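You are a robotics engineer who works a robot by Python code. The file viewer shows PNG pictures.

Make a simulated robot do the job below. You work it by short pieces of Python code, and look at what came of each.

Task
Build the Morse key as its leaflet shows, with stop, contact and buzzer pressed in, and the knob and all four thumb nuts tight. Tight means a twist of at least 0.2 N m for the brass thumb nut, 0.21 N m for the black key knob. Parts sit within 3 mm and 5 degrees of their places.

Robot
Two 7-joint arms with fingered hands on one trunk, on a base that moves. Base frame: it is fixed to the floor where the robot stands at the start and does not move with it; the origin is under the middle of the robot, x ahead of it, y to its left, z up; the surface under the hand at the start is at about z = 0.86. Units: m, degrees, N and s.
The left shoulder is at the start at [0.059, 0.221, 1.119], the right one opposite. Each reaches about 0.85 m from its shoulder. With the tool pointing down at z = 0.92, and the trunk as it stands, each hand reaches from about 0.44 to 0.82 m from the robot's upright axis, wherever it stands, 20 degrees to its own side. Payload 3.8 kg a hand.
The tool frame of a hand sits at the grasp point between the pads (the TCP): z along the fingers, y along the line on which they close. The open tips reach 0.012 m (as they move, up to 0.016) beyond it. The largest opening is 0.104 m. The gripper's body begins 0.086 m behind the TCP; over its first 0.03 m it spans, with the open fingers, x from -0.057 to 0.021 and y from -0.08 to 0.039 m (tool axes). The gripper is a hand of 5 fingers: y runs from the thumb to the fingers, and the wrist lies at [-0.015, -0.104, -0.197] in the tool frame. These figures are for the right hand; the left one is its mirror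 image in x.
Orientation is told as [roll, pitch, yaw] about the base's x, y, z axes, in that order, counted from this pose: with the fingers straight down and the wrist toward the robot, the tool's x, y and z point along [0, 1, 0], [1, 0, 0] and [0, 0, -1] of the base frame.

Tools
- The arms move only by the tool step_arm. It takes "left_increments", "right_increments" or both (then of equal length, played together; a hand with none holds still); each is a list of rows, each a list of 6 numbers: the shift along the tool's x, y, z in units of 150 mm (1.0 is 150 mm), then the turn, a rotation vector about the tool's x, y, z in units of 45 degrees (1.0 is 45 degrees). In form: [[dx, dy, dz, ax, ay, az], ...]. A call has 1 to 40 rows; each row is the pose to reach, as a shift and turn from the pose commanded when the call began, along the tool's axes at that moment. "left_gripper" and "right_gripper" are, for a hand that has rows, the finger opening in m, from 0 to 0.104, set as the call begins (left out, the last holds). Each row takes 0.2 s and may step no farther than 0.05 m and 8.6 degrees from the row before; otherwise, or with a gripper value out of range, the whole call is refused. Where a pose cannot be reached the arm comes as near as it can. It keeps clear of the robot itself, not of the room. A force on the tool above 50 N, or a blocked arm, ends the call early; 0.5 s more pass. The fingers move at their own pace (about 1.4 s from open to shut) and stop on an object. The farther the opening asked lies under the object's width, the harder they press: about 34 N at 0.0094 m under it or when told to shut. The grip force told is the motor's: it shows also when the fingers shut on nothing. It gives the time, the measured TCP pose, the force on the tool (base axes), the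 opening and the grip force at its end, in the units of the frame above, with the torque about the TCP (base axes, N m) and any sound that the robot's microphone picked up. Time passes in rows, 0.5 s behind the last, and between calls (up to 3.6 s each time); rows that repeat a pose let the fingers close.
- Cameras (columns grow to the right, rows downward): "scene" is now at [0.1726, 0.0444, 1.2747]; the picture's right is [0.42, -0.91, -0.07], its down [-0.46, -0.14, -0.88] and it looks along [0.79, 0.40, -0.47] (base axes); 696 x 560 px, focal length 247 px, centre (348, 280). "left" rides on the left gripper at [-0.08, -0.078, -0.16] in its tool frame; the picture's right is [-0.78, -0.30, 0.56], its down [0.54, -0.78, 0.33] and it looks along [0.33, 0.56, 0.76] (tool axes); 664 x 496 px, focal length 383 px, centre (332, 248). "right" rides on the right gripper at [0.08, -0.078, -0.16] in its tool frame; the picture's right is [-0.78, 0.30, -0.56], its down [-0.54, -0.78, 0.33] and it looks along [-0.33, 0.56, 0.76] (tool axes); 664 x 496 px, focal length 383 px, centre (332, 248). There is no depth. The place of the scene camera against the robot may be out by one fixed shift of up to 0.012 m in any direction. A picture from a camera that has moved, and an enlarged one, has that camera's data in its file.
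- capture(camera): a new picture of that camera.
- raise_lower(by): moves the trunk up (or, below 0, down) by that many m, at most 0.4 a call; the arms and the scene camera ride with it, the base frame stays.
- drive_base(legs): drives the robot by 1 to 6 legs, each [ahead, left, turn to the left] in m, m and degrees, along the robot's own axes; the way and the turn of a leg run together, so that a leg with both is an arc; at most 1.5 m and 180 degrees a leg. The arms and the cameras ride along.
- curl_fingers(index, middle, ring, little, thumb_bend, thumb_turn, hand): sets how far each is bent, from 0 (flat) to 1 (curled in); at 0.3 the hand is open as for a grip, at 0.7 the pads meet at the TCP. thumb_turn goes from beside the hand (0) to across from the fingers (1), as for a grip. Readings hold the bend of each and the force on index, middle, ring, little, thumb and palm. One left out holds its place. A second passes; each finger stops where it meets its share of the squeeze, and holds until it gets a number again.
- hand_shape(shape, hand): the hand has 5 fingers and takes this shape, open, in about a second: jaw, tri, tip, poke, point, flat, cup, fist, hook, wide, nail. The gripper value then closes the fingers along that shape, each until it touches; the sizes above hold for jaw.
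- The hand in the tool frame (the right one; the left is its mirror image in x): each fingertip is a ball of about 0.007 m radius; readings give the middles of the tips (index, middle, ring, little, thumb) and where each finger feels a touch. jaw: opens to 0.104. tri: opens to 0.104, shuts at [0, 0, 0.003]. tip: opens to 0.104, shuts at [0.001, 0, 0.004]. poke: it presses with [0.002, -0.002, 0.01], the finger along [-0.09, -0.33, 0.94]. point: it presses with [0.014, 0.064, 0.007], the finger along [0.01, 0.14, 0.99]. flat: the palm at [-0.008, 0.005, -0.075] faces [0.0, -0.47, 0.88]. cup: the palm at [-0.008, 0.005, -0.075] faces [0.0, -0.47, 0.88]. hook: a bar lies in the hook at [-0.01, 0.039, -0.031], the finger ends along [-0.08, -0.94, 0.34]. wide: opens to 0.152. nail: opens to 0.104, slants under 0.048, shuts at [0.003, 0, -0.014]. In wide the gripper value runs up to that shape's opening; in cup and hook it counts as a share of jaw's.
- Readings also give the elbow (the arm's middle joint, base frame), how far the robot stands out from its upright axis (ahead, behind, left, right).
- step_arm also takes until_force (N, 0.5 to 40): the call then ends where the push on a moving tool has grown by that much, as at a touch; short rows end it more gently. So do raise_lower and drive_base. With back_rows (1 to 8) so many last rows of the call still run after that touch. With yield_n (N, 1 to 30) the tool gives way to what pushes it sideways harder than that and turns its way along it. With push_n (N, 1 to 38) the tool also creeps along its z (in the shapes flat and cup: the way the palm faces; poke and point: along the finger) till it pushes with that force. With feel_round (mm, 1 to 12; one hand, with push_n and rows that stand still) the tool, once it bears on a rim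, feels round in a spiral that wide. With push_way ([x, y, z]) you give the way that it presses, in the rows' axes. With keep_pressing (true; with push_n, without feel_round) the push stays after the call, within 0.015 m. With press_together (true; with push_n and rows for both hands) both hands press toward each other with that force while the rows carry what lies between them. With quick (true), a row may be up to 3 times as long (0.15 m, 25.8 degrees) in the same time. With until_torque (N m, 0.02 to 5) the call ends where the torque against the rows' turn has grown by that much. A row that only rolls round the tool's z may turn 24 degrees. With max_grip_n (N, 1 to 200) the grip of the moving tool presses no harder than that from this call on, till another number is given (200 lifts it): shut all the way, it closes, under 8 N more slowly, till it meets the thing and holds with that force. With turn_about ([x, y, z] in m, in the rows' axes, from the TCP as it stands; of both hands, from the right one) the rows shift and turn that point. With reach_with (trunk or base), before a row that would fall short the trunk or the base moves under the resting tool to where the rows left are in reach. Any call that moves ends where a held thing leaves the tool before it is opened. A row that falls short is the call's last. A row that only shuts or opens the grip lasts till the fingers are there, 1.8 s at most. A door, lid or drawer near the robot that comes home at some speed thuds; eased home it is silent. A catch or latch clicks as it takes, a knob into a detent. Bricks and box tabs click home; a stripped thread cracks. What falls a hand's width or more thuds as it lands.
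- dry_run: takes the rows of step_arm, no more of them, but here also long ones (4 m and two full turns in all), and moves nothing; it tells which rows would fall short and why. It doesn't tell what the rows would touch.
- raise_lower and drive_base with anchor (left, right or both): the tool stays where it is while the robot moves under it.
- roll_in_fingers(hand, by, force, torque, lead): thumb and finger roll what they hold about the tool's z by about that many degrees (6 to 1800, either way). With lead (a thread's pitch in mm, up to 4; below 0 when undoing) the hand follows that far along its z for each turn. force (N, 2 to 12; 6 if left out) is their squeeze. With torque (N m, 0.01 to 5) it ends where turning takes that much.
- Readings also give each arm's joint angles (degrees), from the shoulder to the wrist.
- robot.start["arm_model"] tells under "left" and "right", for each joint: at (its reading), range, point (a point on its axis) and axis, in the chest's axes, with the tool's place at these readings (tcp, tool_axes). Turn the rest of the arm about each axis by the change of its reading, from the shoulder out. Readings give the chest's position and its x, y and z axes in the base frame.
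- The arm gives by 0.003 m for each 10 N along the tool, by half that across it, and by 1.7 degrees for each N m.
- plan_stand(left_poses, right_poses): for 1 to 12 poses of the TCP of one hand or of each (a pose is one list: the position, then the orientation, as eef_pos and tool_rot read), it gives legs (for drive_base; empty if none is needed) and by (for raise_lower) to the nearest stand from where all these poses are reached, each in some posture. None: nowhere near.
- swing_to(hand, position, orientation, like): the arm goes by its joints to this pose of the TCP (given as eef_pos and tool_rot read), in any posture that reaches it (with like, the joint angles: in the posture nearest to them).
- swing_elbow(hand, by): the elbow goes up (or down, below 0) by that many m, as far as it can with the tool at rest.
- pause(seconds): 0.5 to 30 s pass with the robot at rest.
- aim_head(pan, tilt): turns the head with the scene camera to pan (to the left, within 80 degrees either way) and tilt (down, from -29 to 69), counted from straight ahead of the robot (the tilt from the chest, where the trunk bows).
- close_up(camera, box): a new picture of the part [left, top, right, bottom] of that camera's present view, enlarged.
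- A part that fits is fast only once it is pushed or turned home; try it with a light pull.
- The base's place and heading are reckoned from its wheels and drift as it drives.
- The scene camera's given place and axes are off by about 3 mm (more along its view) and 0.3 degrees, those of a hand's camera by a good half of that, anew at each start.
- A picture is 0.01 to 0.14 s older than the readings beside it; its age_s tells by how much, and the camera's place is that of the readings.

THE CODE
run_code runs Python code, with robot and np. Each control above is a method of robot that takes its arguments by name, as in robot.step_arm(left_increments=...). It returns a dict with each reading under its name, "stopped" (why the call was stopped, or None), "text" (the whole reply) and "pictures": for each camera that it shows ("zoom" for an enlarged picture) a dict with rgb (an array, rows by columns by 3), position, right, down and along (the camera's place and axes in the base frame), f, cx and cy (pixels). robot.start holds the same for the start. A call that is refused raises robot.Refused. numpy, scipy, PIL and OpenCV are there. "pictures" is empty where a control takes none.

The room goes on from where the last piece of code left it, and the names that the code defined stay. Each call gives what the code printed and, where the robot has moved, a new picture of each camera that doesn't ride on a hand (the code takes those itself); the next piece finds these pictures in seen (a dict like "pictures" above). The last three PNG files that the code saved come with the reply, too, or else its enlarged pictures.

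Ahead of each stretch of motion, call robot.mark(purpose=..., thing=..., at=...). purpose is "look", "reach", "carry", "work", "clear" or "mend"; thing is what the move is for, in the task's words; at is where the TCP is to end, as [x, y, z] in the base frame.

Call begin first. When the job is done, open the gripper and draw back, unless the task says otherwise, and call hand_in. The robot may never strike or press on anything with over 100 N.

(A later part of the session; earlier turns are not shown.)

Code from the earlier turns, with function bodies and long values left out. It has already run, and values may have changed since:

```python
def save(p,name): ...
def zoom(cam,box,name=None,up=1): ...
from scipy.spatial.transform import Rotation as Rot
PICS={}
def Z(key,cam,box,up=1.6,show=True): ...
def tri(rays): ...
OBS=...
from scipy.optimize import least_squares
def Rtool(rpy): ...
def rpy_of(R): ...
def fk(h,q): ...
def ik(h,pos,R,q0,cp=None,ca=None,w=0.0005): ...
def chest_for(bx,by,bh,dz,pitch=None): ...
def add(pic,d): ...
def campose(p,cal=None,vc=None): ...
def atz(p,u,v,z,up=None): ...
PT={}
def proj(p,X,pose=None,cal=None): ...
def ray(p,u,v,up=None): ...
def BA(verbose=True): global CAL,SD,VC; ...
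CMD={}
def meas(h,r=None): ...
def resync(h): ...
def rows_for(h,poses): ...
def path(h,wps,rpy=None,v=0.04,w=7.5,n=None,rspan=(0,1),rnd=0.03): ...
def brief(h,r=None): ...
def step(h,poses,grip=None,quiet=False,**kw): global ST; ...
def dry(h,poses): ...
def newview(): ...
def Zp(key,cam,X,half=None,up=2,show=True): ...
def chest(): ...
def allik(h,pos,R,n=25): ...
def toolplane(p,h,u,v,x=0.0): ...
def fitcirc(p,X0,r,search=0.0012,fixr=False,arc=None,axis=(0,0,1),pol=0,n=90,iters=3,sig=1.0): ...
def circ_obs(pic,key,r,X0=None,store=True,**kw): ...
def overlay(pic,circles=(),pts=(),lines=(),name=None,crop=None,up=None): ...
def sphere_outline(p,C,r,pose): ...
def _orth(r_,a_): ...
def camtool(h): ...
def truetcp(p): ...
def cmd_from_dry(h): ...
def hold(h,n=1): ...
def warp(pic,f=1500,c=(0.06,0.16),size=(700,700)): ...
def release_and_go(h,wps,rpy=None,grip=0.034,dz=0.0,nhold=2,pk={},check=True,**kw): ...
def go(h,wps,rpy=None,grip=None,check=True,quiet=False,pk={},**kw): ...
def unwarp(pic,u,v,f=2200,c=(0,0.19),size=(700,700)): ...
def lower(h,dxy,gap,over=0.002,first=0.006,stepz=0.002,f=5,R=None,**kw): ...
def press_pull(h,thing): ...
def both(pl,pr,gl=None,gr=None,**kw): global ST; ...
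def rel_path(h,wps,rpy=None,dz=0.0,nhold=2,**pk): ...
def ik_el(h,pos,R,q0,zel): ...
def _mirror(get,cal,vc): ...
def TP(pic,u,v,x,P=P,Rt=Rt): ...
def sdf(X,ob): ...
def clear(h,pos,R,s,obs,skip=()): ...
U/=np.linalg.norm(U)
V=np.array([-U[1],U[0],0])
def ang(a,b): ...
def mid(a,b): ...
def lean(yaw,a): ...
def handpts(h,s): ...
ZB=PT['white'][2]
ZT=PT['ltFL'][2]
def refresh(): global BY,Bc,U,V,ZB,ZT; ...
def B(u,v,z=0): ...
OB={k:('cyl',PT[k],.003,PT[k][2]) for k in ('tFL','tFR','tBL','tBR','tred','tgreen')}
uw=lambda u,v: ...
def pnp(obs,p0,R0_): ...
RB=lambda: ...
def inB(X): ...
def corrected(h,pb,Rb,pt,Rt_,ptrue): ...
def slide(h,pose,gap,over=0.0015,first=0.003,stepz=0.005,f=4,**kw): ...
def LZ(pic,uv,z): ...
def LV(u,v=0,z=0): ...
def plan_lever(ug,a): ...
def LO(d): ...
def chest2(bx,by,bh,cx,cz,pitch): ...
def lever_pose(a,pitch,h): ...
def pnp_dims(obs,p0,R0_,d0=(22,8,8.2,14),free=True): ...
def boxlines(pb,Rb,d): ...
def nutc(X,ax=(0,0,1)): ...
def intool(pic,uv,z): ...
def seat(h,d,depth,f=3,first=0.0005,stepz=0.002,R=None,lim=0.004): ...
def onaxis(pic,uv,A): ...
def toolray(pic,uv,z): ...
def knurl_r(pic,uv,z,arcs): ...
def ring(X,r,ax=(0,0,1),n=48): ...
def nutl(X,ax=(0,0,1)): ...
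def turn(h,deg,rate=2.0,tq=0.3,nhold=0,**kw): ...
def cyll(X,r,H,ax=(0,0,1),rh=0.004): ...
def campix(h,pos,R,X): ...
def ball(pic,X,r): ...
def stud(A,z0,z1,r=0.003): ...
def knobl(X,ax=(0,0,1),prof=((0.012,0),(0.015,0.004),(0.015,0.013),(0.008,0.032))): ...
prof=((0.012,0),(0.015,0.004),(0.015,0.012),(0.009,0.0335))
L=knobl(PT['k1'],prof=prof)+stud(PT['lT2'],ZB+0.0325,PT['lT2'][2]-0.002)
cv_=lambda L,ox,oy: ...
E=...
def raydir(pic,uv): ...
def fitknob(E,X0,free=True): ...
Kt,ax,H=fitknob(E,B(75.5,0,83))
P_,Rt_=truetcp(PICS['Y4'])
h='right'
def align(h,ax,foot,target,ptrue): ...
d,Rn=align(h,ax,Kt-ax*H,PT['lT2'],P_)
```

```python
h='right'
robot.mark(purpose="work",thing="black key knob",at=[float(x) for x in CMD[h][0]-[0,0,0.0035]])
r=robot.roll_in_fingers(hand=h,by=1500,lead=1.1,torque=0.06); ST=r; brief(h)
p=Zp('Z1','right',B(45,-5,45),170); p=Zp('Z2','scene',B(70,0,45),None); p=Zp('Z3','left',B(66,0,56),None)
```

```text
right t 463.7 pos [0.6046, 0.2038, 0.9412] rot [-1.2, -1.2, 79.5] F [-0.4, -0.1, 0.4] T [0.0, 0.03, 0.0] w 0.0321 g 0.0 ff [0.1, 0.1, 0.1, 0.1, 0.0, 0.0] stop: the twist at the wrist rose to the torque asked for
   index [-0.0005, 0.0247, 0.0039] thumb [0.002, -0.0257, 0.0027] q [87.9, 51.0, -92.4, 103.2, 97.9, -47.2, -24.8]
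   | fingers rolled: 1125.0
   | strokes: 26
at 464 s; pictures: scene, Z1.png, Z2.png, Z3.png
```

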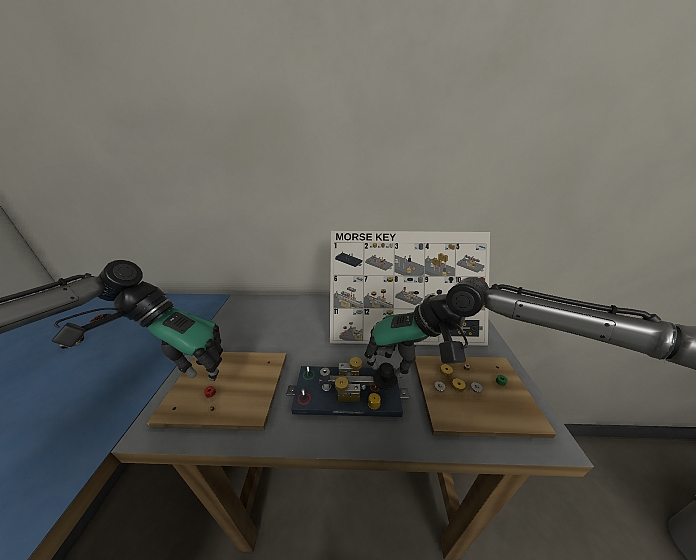

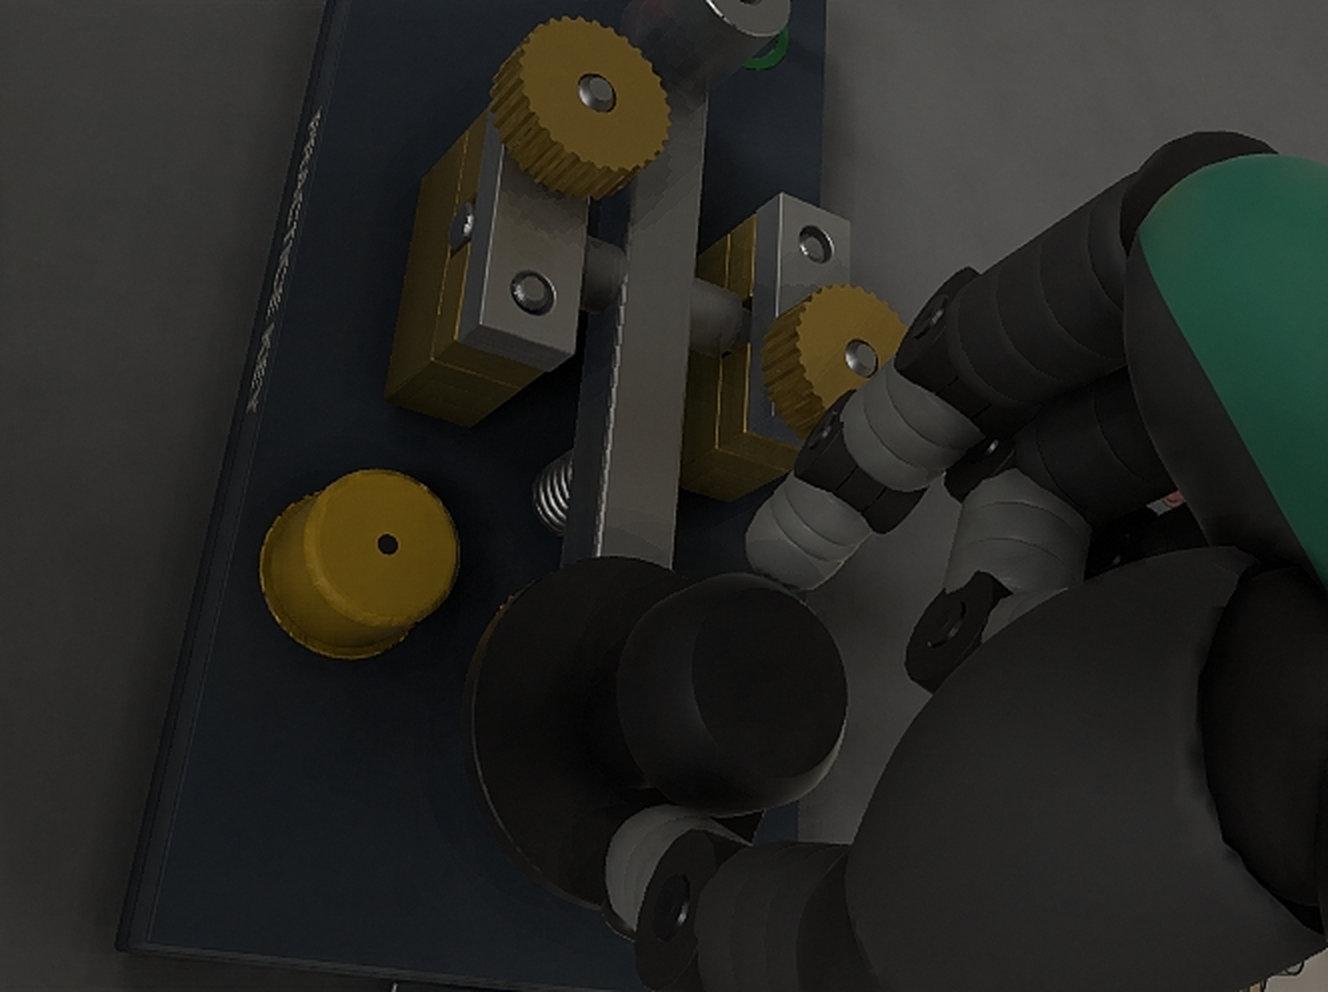

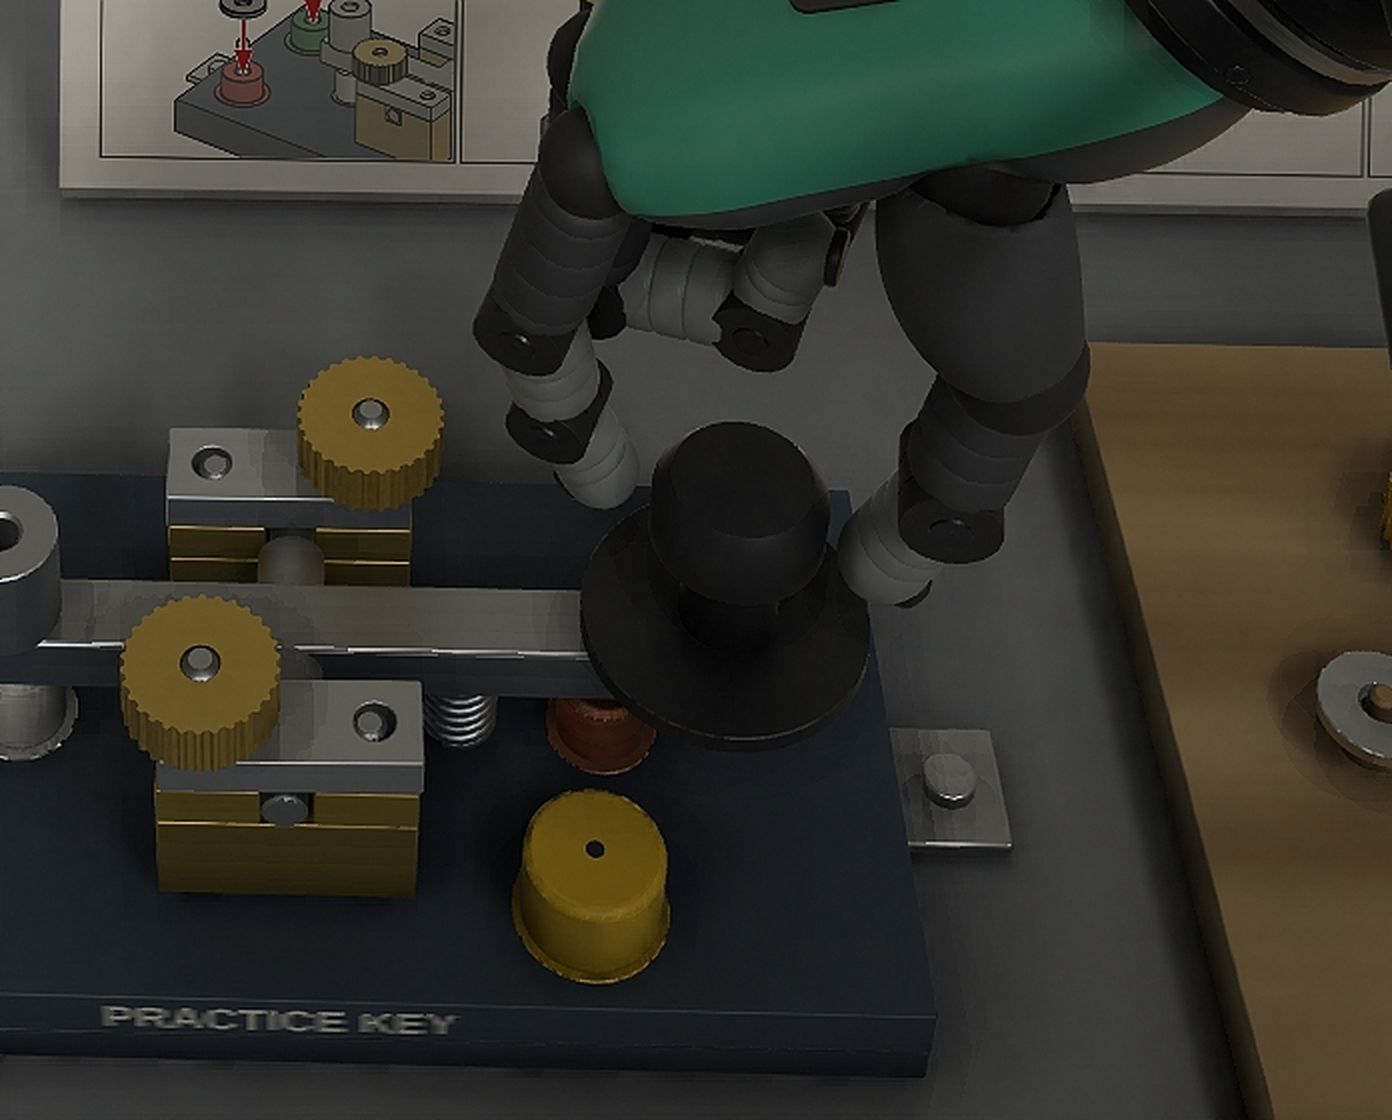

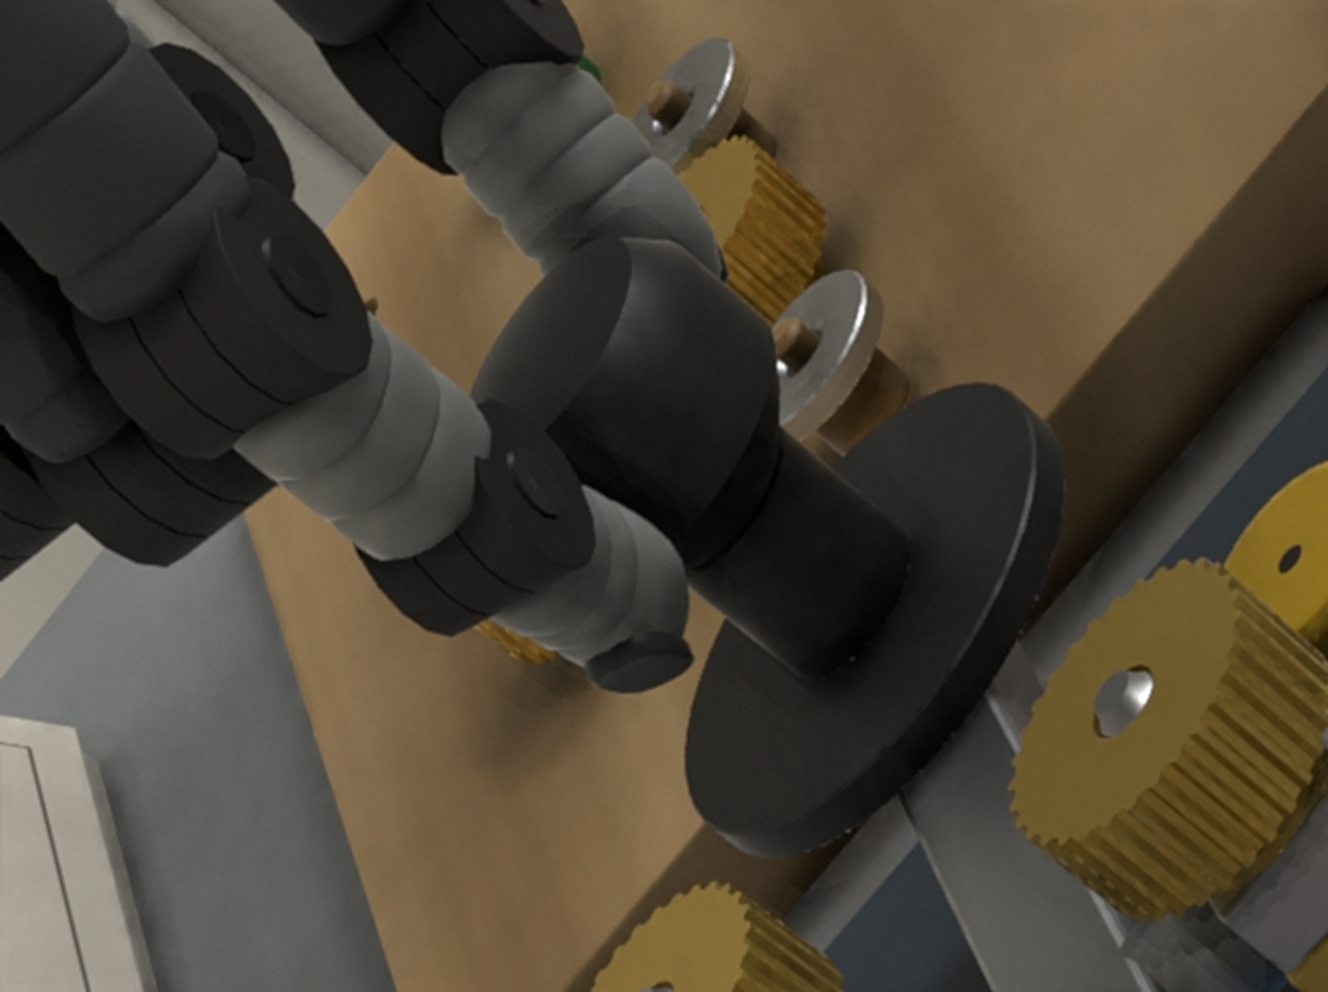

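```python
add('Z1',dict(tFL=(599,91),tBR=(865,357),tFR=(533,293),tBL=(814,246),buzz2=(388,544),k2=(769,681)))
add('Z2',dict(tFL=(200,659),tBR=(371,411),tFR=(372,723),tBL=(213,464),buzz2=(595,849),cFR=(935,1017),k2=(735,480)))
add('Z3',dict(tFL=(1114,700),buzz2=(1290,558),k2=(550,338)))
PT['k2']=B(76,0,66); BA(False); refresh()
h='right'; R=CMD[h][1]; CMD[h]=(cmd_from_dry(h),R)
P_,Rt_=truetcp(PICS['Z1']); off=P_-CMD[h][0]; print('k2',inB(PT['k2']),'in tool',Rt_.T@(PT['k2']-P_),'off',off)
prof=((0.0118,0),(0.0145,0.004),(0.0145,0.012),(0.0084,0.0339))
L=knobl(PT['k2'],prof=prof)
overlay('Z3',lines=L,crop=(440*2,200*2,950*2,720*2),up=4)
overlay('Z2',lines=L,crop=(600*2,390*2,870*2,690*2),up=4)
```

```text
k2 [75.67 -2.32 67.86] in tool [ 0.0023 -0.0018 -0.0054] off [ 0.0002  0.0014 -0.0006]
at 464 s; pictures: scene, Z3_o.png, Z2_o.png
```

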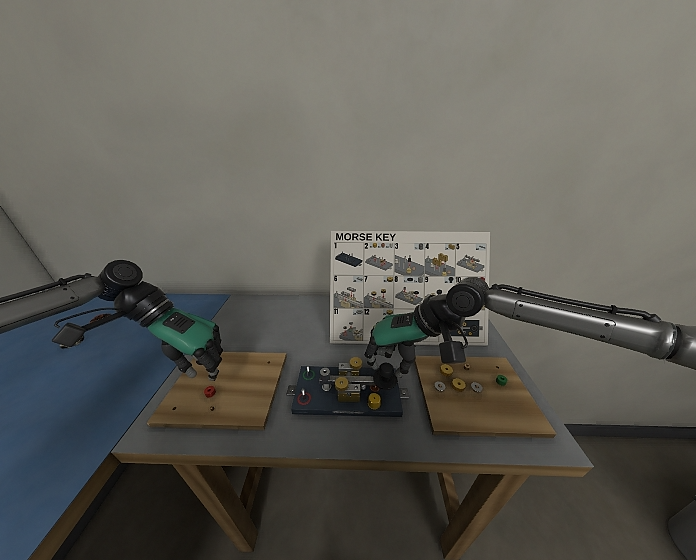

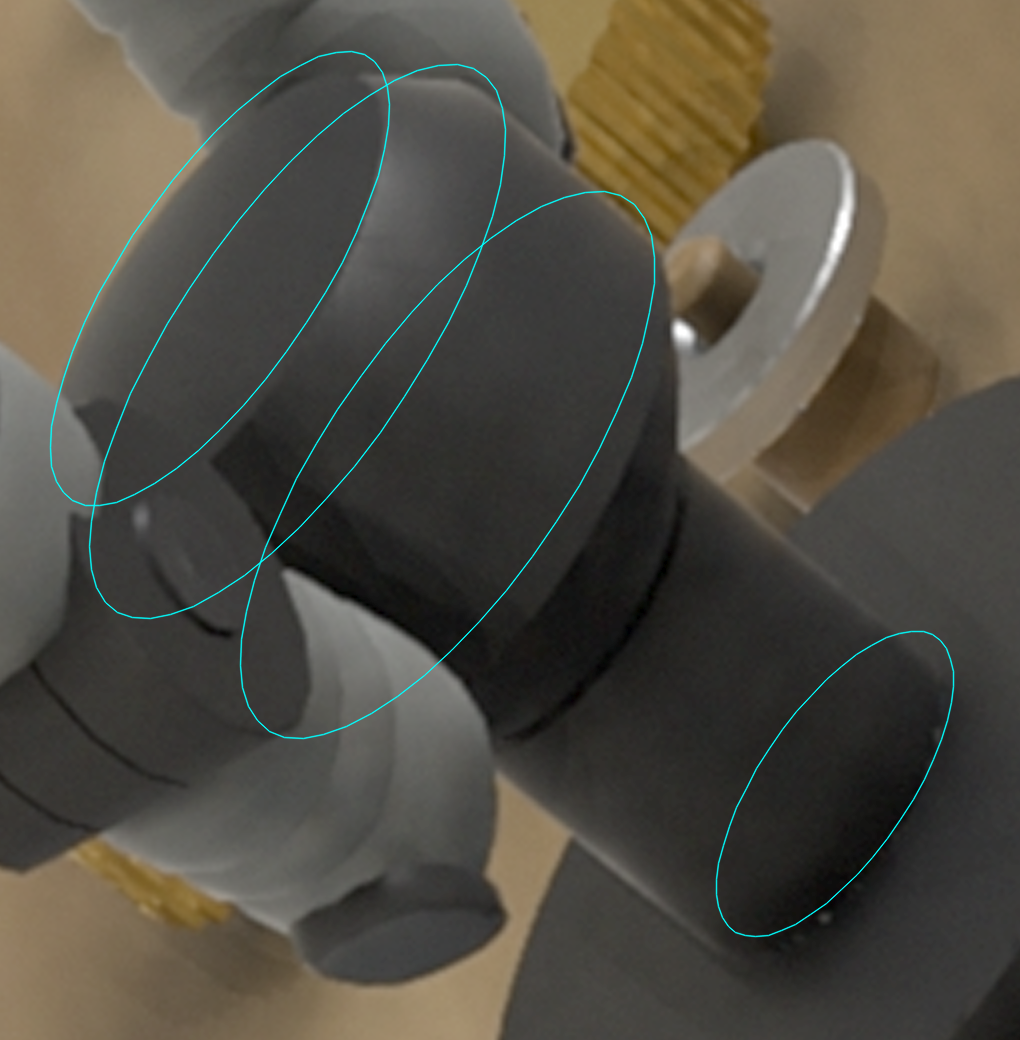

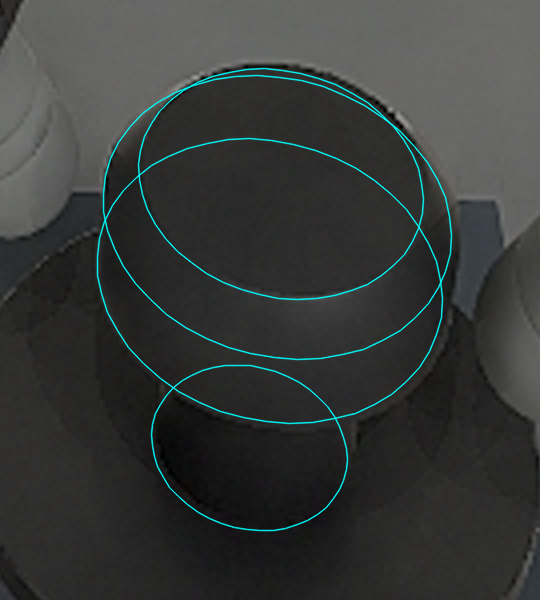

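```python
del OBS['k2']
Kn=B(76.0,-1.6,67.3); Rg=Rtool([0,0,80]); g=Kn-Rg@[0.0002,-0.001,-0.0047]-off-[0.0005,-0.0003,-0.0008]; print(g-CMD[h][0])
assert np.linalg.norm(g-CMD[h][0])<0.004
r=go(h,[g],[0,0,80],pk=dict(n=2),quiet=True); print(r['right_finger forces'])
r=step(h,hold(h),grip=0.006,max_grip_n=30)
def turn2(h,deg,shift=np.zeros(3),rate=2.0,tq=0.3,pivot=np.array([0.0002,-0.0008,0]),**kw):
    c,R=CMD[h]; n=int(np.ceil(abs(deg)/rate)); pp=[]
    for i in range(n):
        f=(i+1)/n; Ri=R@Rot.from_rotvec([0,0,np.radians(deg*f)]).as_matrix(); pp.append((c+R@pivot-Ri@pivot+shift*f,Ri))
    r=step(h,pp,until_torque=tq,**kw)
    if r['stopped']:
        Rn=Rtool([*rpy_of(R)[:2],r[h+'_tool_rot'][2]]); CMD[h]=(c,Rn); CMD[h]=(cmd_from_dry(h),Rn)
    return r
r=turn2(h,36,shift=0.0012*V,rate=3.0,tq=0.28)
```

```text
[-0.0021 -0.0004  0.0009]
[0.0, 0.1, 0.0, 0.1, 0.0, 0.1]
right t 465.7 pos [0.6029, 0.2057, 0.9409] rot [-0.1, 0.0, 79.6] F [0.0, 1.4, -0.2] T [-0.02, 0.03, 0.01] w 0.0193 g 30.3 ff [29.7, 0.0, 0.1, 0.0, 27.6, 0.0] stop: None
   index [-0.0001, 0.019, 0.0036] thumb [-0.0005, -0.0186, 0.0031] q [88.2, 50.3, -92.5, 102.5, 98.4, -48.8, -24.4]
   | left_mean force: [-0.24, -0.07, -0.09]
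   | right_mean force: [-0.16, 0.5, 0.3]
   | right_touch: [[-0.0004, 0.0154, 0.0036], -, -, -, [-0.0004, -0.0149, 0.0034]]
   | right joints allow a turn about the tool's z of: [180.0, -150.0]
right t 469.7 pos [0.6046, 0.2051, 0.941] rot [-0.2, -0.2, 52.3] F [0.5, 1.7, 0.8] T [0.03, 0.02, 0.3] w 0.0187 g 29.9 ff [30.9, 0.0, 0.1, 0.0, 28.7, 0.0] stop: stopped in row 10 (right hand): the torque grew by the amount asked; the commanded pose is now the measured one
   index [0.0008, 0.019, 0.0038] thumb [-0.001, -0.0196, 0.0028] q [91.6, 52.3, -97.0, 112.7, 70.2, -47.0, 23.6]
   | right_touch: [[0.0015, 0.015, 0.0044], -, -, -, [-0.001, -0.0146, 0.0031]]
   | right joints allow a turn about the tool's z of: [150.0, -180.0]
   | stopped in row 10 (right hand): the torque grew by the amount asked; the commanded pose is now the measured one
at 470 s; pictures: scene
```

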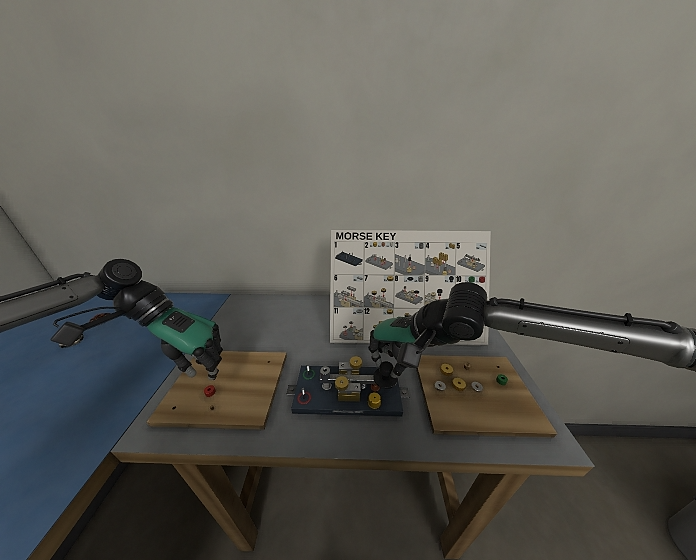

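```python
p=Zp('Z4','right',B(30,-5,45),190); p=Zp('Z5','scene',B(10,0,35),None); p=Zp('Z6','left',B(20,0,50),70)
```

```text
at 470 s; pictures: Z4.png, Z5.png, Z6.png
```

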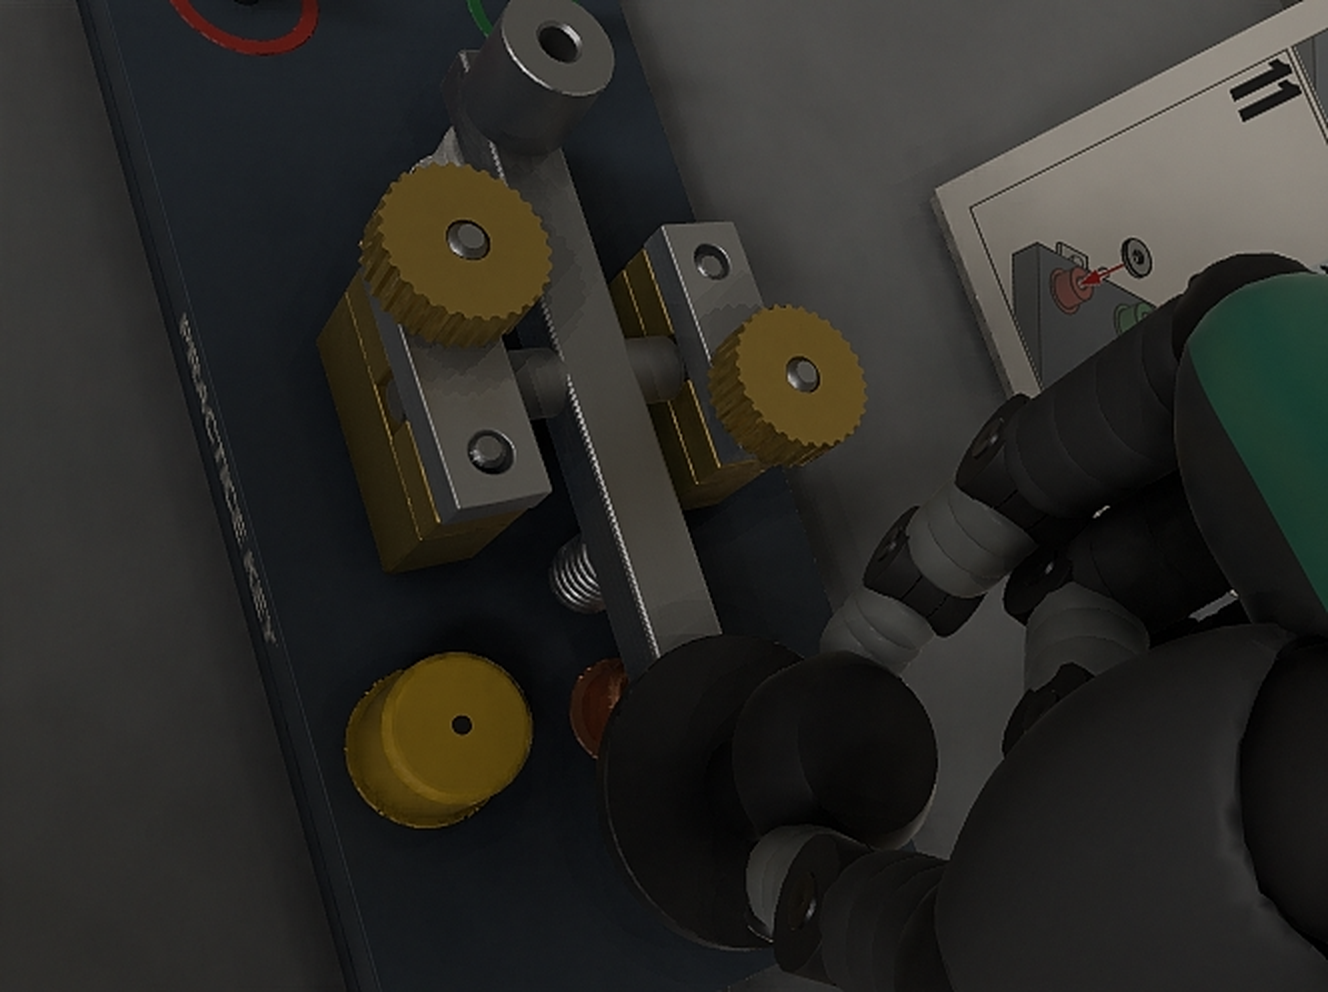

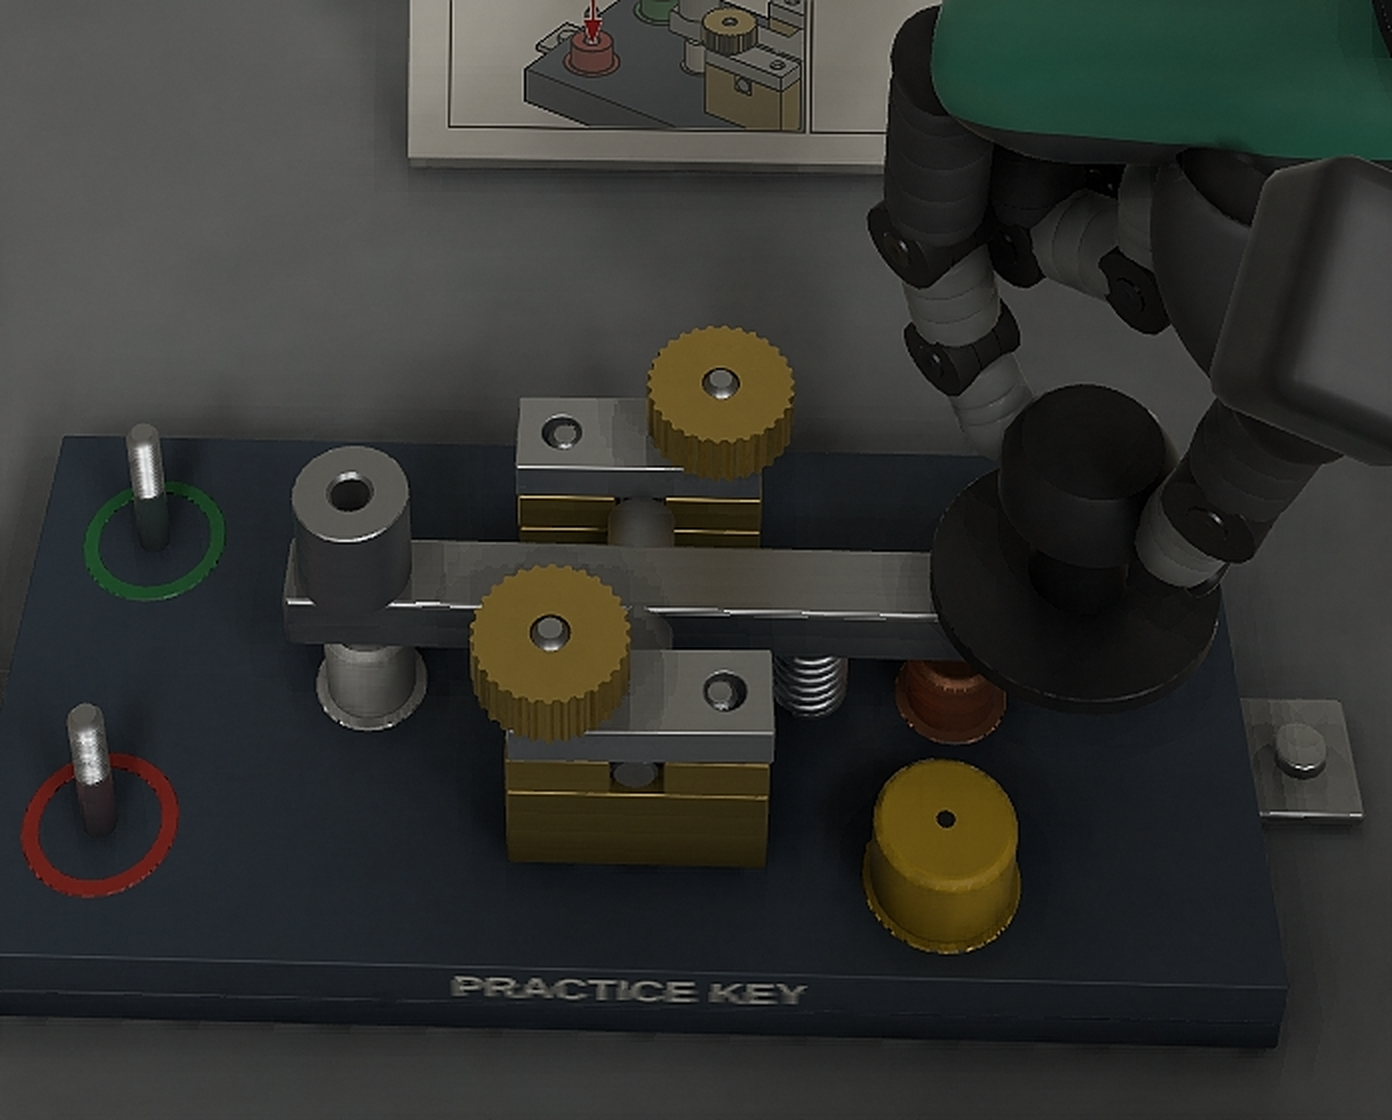

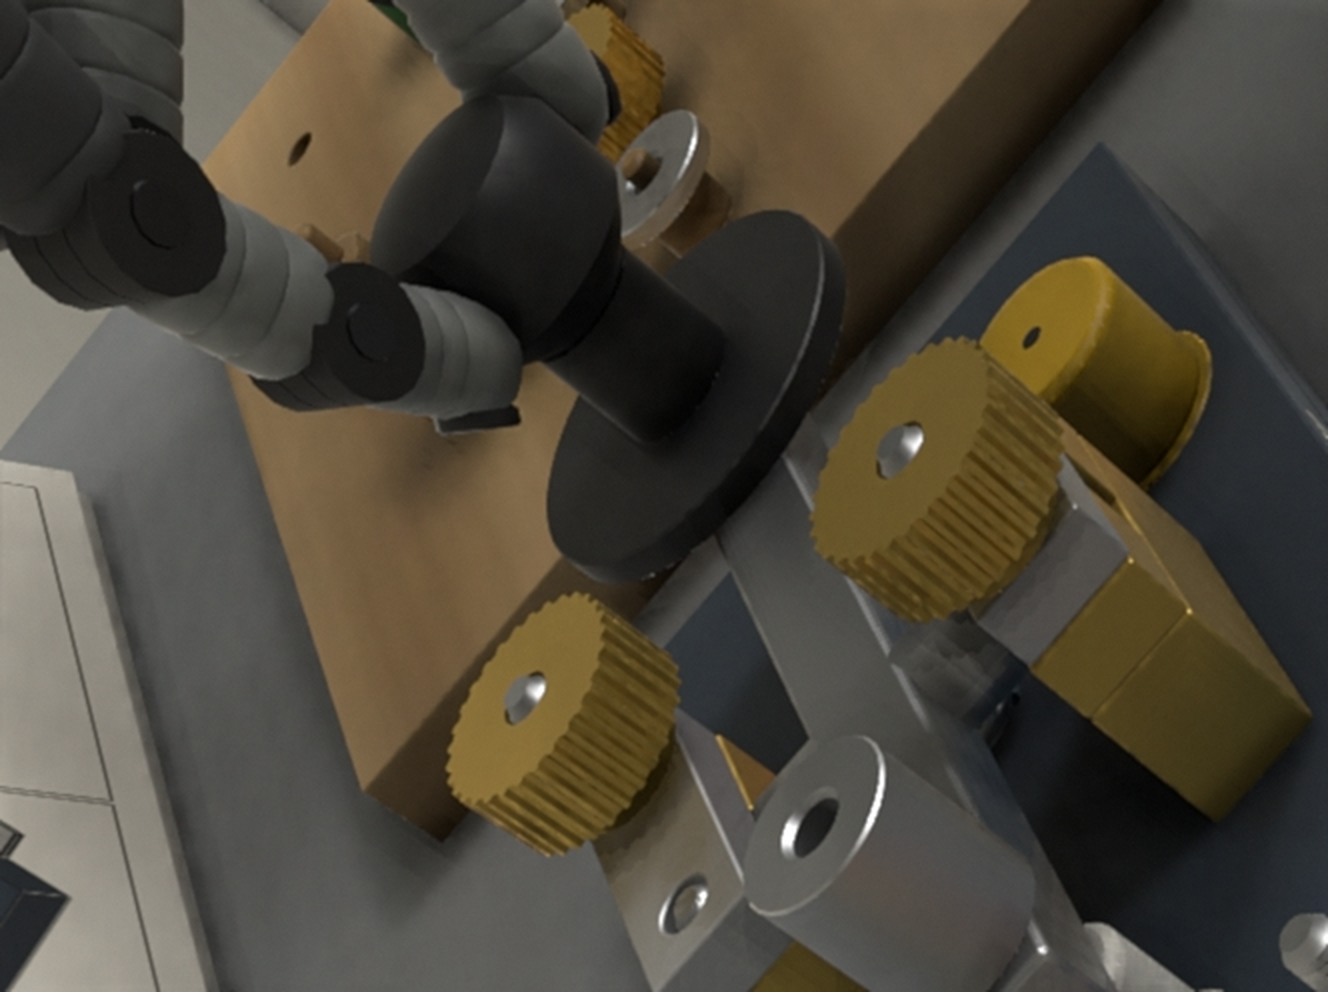

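```python
OB['knob']=('cyl',B(76,0,0),0.0146,ZB+0.067)
p=Zp('a10','left',PT['rcol'],120)
for nm,A in (('tred',PT['tred']),('tgreen',PT['tgreen'])):
    for hh,s in ((13.5,0.0225),(17,0.0235),(28,0.0245)):
        pos=np.r_[A[:2],ZB+hh/1000]
        print(nm,hh,'L',[(y,)+tuple(map(str,clear('left',pos,Rtool([0,0,y]),s,OB,skip=(nm,)))) for y in (-120,-105,-90,-60,-30)])
        print(nm,hh,'R',[(y,)+tuple(map(str,clear('right',pos,Rtool([0,0,y]),s,OB,skip=(nm,)))) for y in (10,25,40,55,70,85,100,115)])
```

```text
tred 13.5 L [(-120, '-2.8', 'weight'), (-105, '-2.9', 'weight'), (-90, '-2.6', 'weight'), (-60, '5.0', 'weight'), (-30, '2.0', 'weight')]
tred 13.5 R [(10, '-2.3', 'weight'), (25, '-3.0', 'weight'), (40, '-3.2', 'weight'), (55, '-1.6', 'weight'), (70, '6.0', 'weight'), (85, '15.1', 'weight'), (100, '8.2', 'weight'), (115, '-1.1', 'weight')]
tred 17 L [(-120, '0.6', 'weight'), (-105, '-1.7', 'weight'), (-90, '-1.5', 'weight'), (-60, '4.7', 'weight'), (-30, '1.7', 'weight')]
tred 17 R [(10, '-1.2', 'weight'), (25, '0.5', 'weight'), (40, '0.1', 'weight'), (55, '1.1', 'weight'), (70, '7.4', 'weight'), (85, '16.5', 'weight'), (100, '8.3', 'weight'), (115, '-1.2', 'weight')]
tred 28 L [(-120, '10.3', 'weight'), (-105, '7.3', 'weight'), (-90, '7.4', 'weight'), (-60, '5.4', 'weight'), (-30, '3.9', 'weight')]
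tred 28 R [(10, '7.6', 'weight'), (25, '10.8', 'weight'), (40, '10.8', 'weight'), (55, '11.3', 'weight'), (70, '15.0', 'weight'), (85, '19.1', 'weight'), (100, '9.1', 'weight'), (115, '-0.3', 'weight')]
tgreen 13.5 L [(-120, '1.0', 'lever'), (-105, '0.6', 'weight'), (-90, '4.7', 'weight'), (-60, '20.3', 'weight'), (-30, '23.0', 'tred')]
tgreen 13.5 R [(10, '10.3', 'tred'), (25, '11.0', 'lever'), (40, '2.5', 'lever'), (55, '-5.2', 'weight'), (70, '-6.7', 'weight'), (85, '-0.8', 'weight'), (100, '8.6', 'weight'), (115, '18.7', 'weight')]
tgreen 17 L [(-120, '1.1', 'lever'), (-105, '0.2', 'weight'), (-90, '4.5', 'weight'), (-60, '20.4', 'weight'), (-30, '23.2', 'tred')]
tgreen 17 R [(10, '9.9', 'tred'), (25, '11.3', 'lever'), (40, '2.6', 'weight'), (55, '-5.6', 'weight'), (70, '-7.3', 'weight'), (85, '-0.6', 'weight'), (100, '9.0', 'weight'), (115, '19.2', 'weight')]
tgreen 28 L [(-120, '2.9', 'weight'), (-105, '2.4', 'weight'), (-90, '6.6', 'weight'), (-60, '21.7', 'weight'), (-30, '26.0', 'tred')]
tgreen 28 R [(10, '14.4', 'tred'), (25, '13.3', 'weight'), (40, '3.4', 'weight'), (55, '-4.4', 'weight'), (70, '-5.6', 'weight'), (85, '0.8', 'weight'), (100, '10.4', 'weight'), (115, '20.4', 'weight')]
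at 470 s; pictures: a10.png
```

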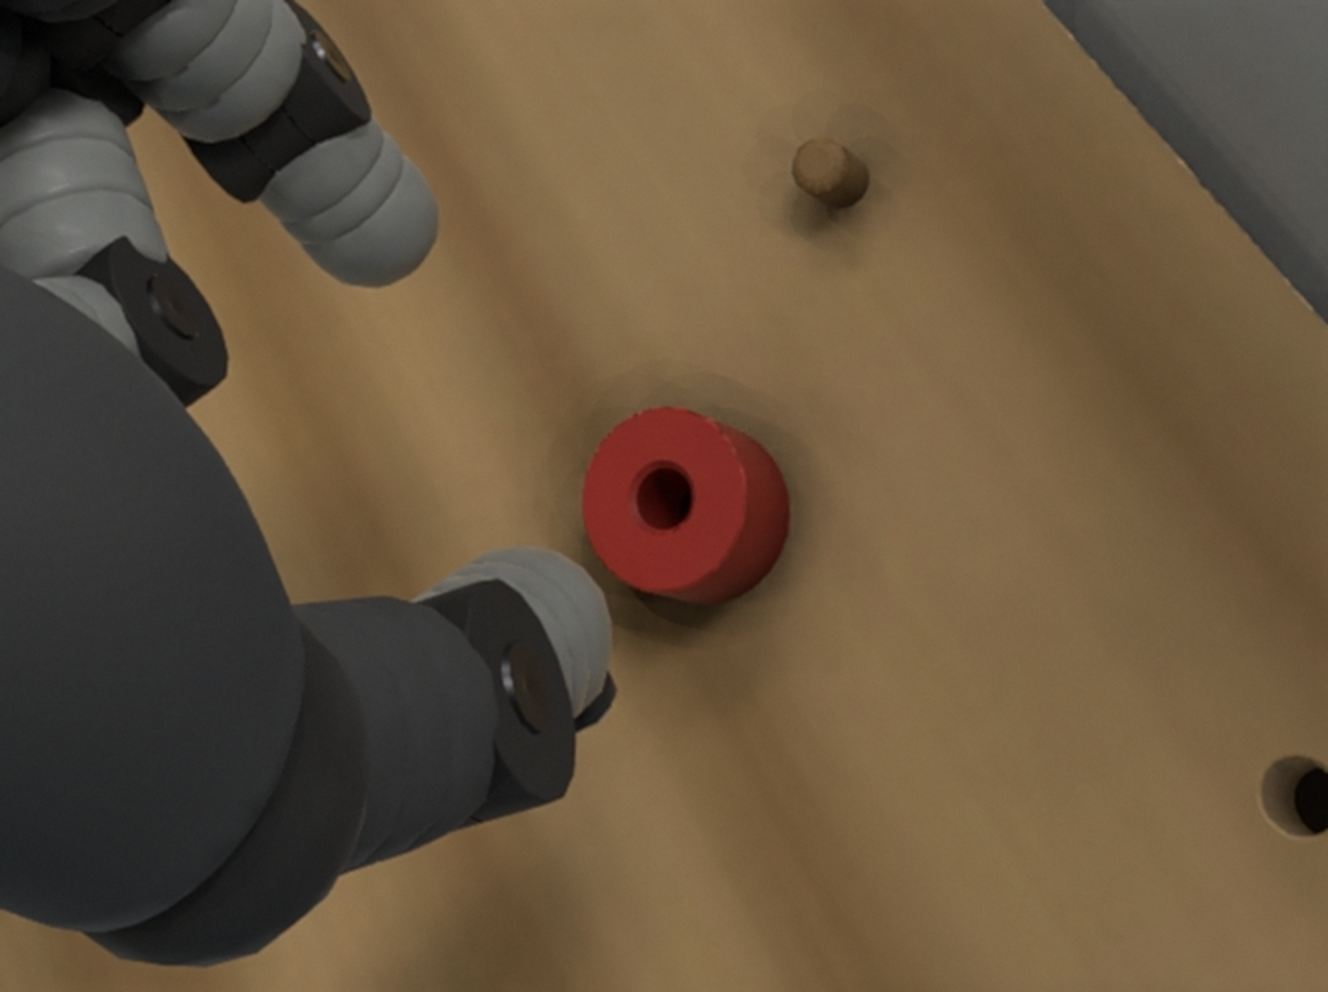

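```python
pos=np.r_[PT['tred'][:2],ZB+0.0135]
print([(y,)+tuple(map(str,clear('left',pos,Rtool([0,0,y]),0.021,OB,skip=('tred',)))) for y in range(-75,35,8)])
pos=np.r_[PT['tgreen'][:2],ZB+0.0135]
print([(y,)+tuple(map(str,clear('right',pos,Rtool([0,0,y]),0.021,OB,skip=('tgreen',)))) for y in range(-15,145,10)])
for nm in ('tgreen','tred'):
  for y in (-15,0,15,30,85,100,115,130,140):
    t=robot.dry_run(right_increments=rows_for('right',[(np.r_[PT[nm][:2],0.96],Rtool([0,0,(y+52)/2])),(np.r_[PT[nm][:2],0.93],Rtool([0,0,y])),(np.r_[PT[nm][:2],0.892],Rtool([0,0,y]))]))['text']
    print(nm,y,t.split('\n')[0][:170])
print(robot.start['arm_model']['right'].keys() if isinstance(robot.start['arm_model']['right'],dict) else '')
```

```text
[(-75, '4.1', 'weight'), (-67, '4.0', 'weight'), (-59, '5.1', 'weight'), (-51, '2.5', 'weight'), (-43, '1.2', 'weight'), (-35, '1.5', 'weight'), (-27, '3.3', 'weight'), (-19, '6.3', 'weight'), (-11, '10.0', 'weight'), (-3, '14.1', 'weight'), (5, '18.4', 'lever'), (13, '18.2', 'tgreen'), (21, '18.7', 'tgreen'), (29, '20.1', 'tgreen')]
[(-15, '-2.2', 'weight'), (-5, '2.1', 'weight'), (5, '8.0', 'weight'), (15, '12.3', 'tred'), (25, '11.5', 'lever'), (35, '6.0', 'lever'), (45, '0.2', 'weight'), (55, '-4.3', 'weight'), (65, '-6.1', 'weight'), (75, '-4.6', 'weight'), (85, '-0.2', 'weight'), (95, '5.6', 'weight'), (105, '12.0', 'weight'), (115, '18.5', 'weight'), (125, '24.9', 'weight'), (135, '30.4', 'lever')]
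tgreen -15 every row is in reach
tgreen 0 every row is in reach
tgreen 15 every row is in reach
tgreen 30 every row is in reach
tgreen 85 every row is in reach
tgreen 100 every row is in reach
tgreen 115 every row is in reach
tgreen 130 every row is in reach
tgreen 140 every row is in reach
tred -15 every row is in reach
tred 0 every row is in reach
tred 15 every row is in reach
tred 30 every row is in reach
tred 85 every row is in reach
tred 100 every row is in reach
tred 115 every row is in reach
tred 130 every row is in reach
tred 140 every row is in reach
dict_keys(['at', 'range', 'point', 'axis', 'slides', 'tcp', 'tool_axes'])
at 470 s; pictures: scene
```

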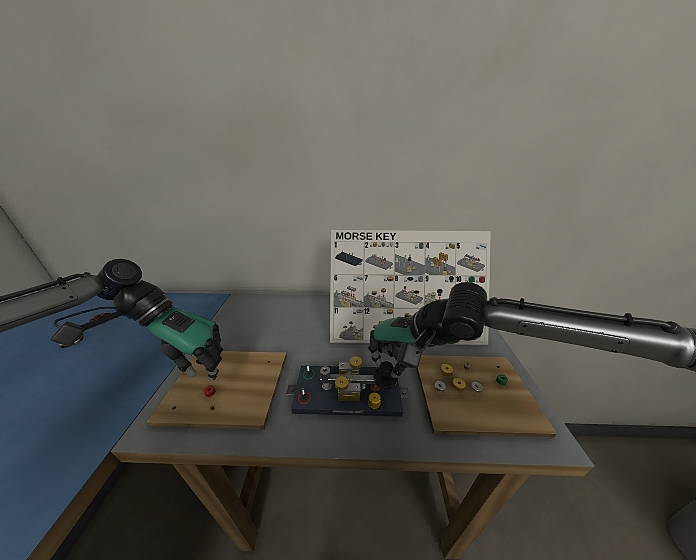

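```python
add('a10',dict(rcol=(661,496),wpeg=(819,166))); BA(False); refresh()
Xc,rc,q=fitcirc(PICS['a10'],PT['rcol'],0.01,search=0.001,arc=[(-90,90)]); print(Xc,rc,q,PT['rcol'])
P_,Rt_=truetcp(PICS['a10']); off=P_-CMD['left'][0]; print('off',off)
Rg=Rtool([0,0,-60]); g=np.r_[PT['rcol'][:2]-(Rg@[0.0003,-0.0013,0])[:2],ZT+0.0142]-off; print(g-CMD['left'][0])
assert np.linalg.norm((g-CMD['left'][0])[:2])<0.005
c=CMD['right'][0]; hov=np.r_[PT['gcol'][:2]-[0.0012,0.0003],0.915]
pr=rel_path('right',[c+[0,0,0.04],np.r_[hov[:2]+[-0.004,0.02],0.965],hov],[0,0,92],nhold=2,v=0.042,rspan=(0.1,0.9),rnd=0.022)
pl=hold('left',len(pr)-9)+path('left',[g],[0,0,-60],n=9,rspan=(0,0.75))
robot.mark(purpose="reach",thing="red collar",at=[float(x) for x in g])
r=both(pl,pr,gl=0.029,gr=0.039)
p=Zp('a11','left',PT['rcol'],120); p=Zp('a12','right',PT['gcol'],120); p=Zp('a13','scene',B(10,0,35),None)
```

```text
[0.5406 0.5687 0.886 ] 0.009773605259361069 0.8 [0.5404 0.5686 0.886 ]
off [ 0.0012 -0.0021  0.0016]
[-0.0001  0.0003 -0.0484]
left t 473.8 pos [0.5392, 0.5687, 0.8882] rot [0.1, 0.0, -60.0] F [0.1, 0.1, -1.3] T [0.01, -0.01, 0.02] w 0.0286 g 0.1 ff [0.1, 0.0, 0.1, 0.0, 0.0, 0.0] stop: None
   index [-0.0004, 0.0214, 0.0048] thumb [-0.0008, -0.0225, 0.0031] q [80.5, 71.9, -91.8, 94.6, 116.8, -51.8, -60.2]
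   | left joints allow a turn about the tool's z of: [130.0, -200.0]
   | right joints allow a turn about the tool's z of: [230.0, -100.0]
right [0.6577, -0.0537, 0.9142] [-0.2, -0.1, 91.9] [-0.2, 0.1, -0.4] [80.8, 65.7, -86.1, 75.2, 124.1, -71.9, -83.0]
at 474 s; pictures: scene, a11.png, a12.png, a13.png
```

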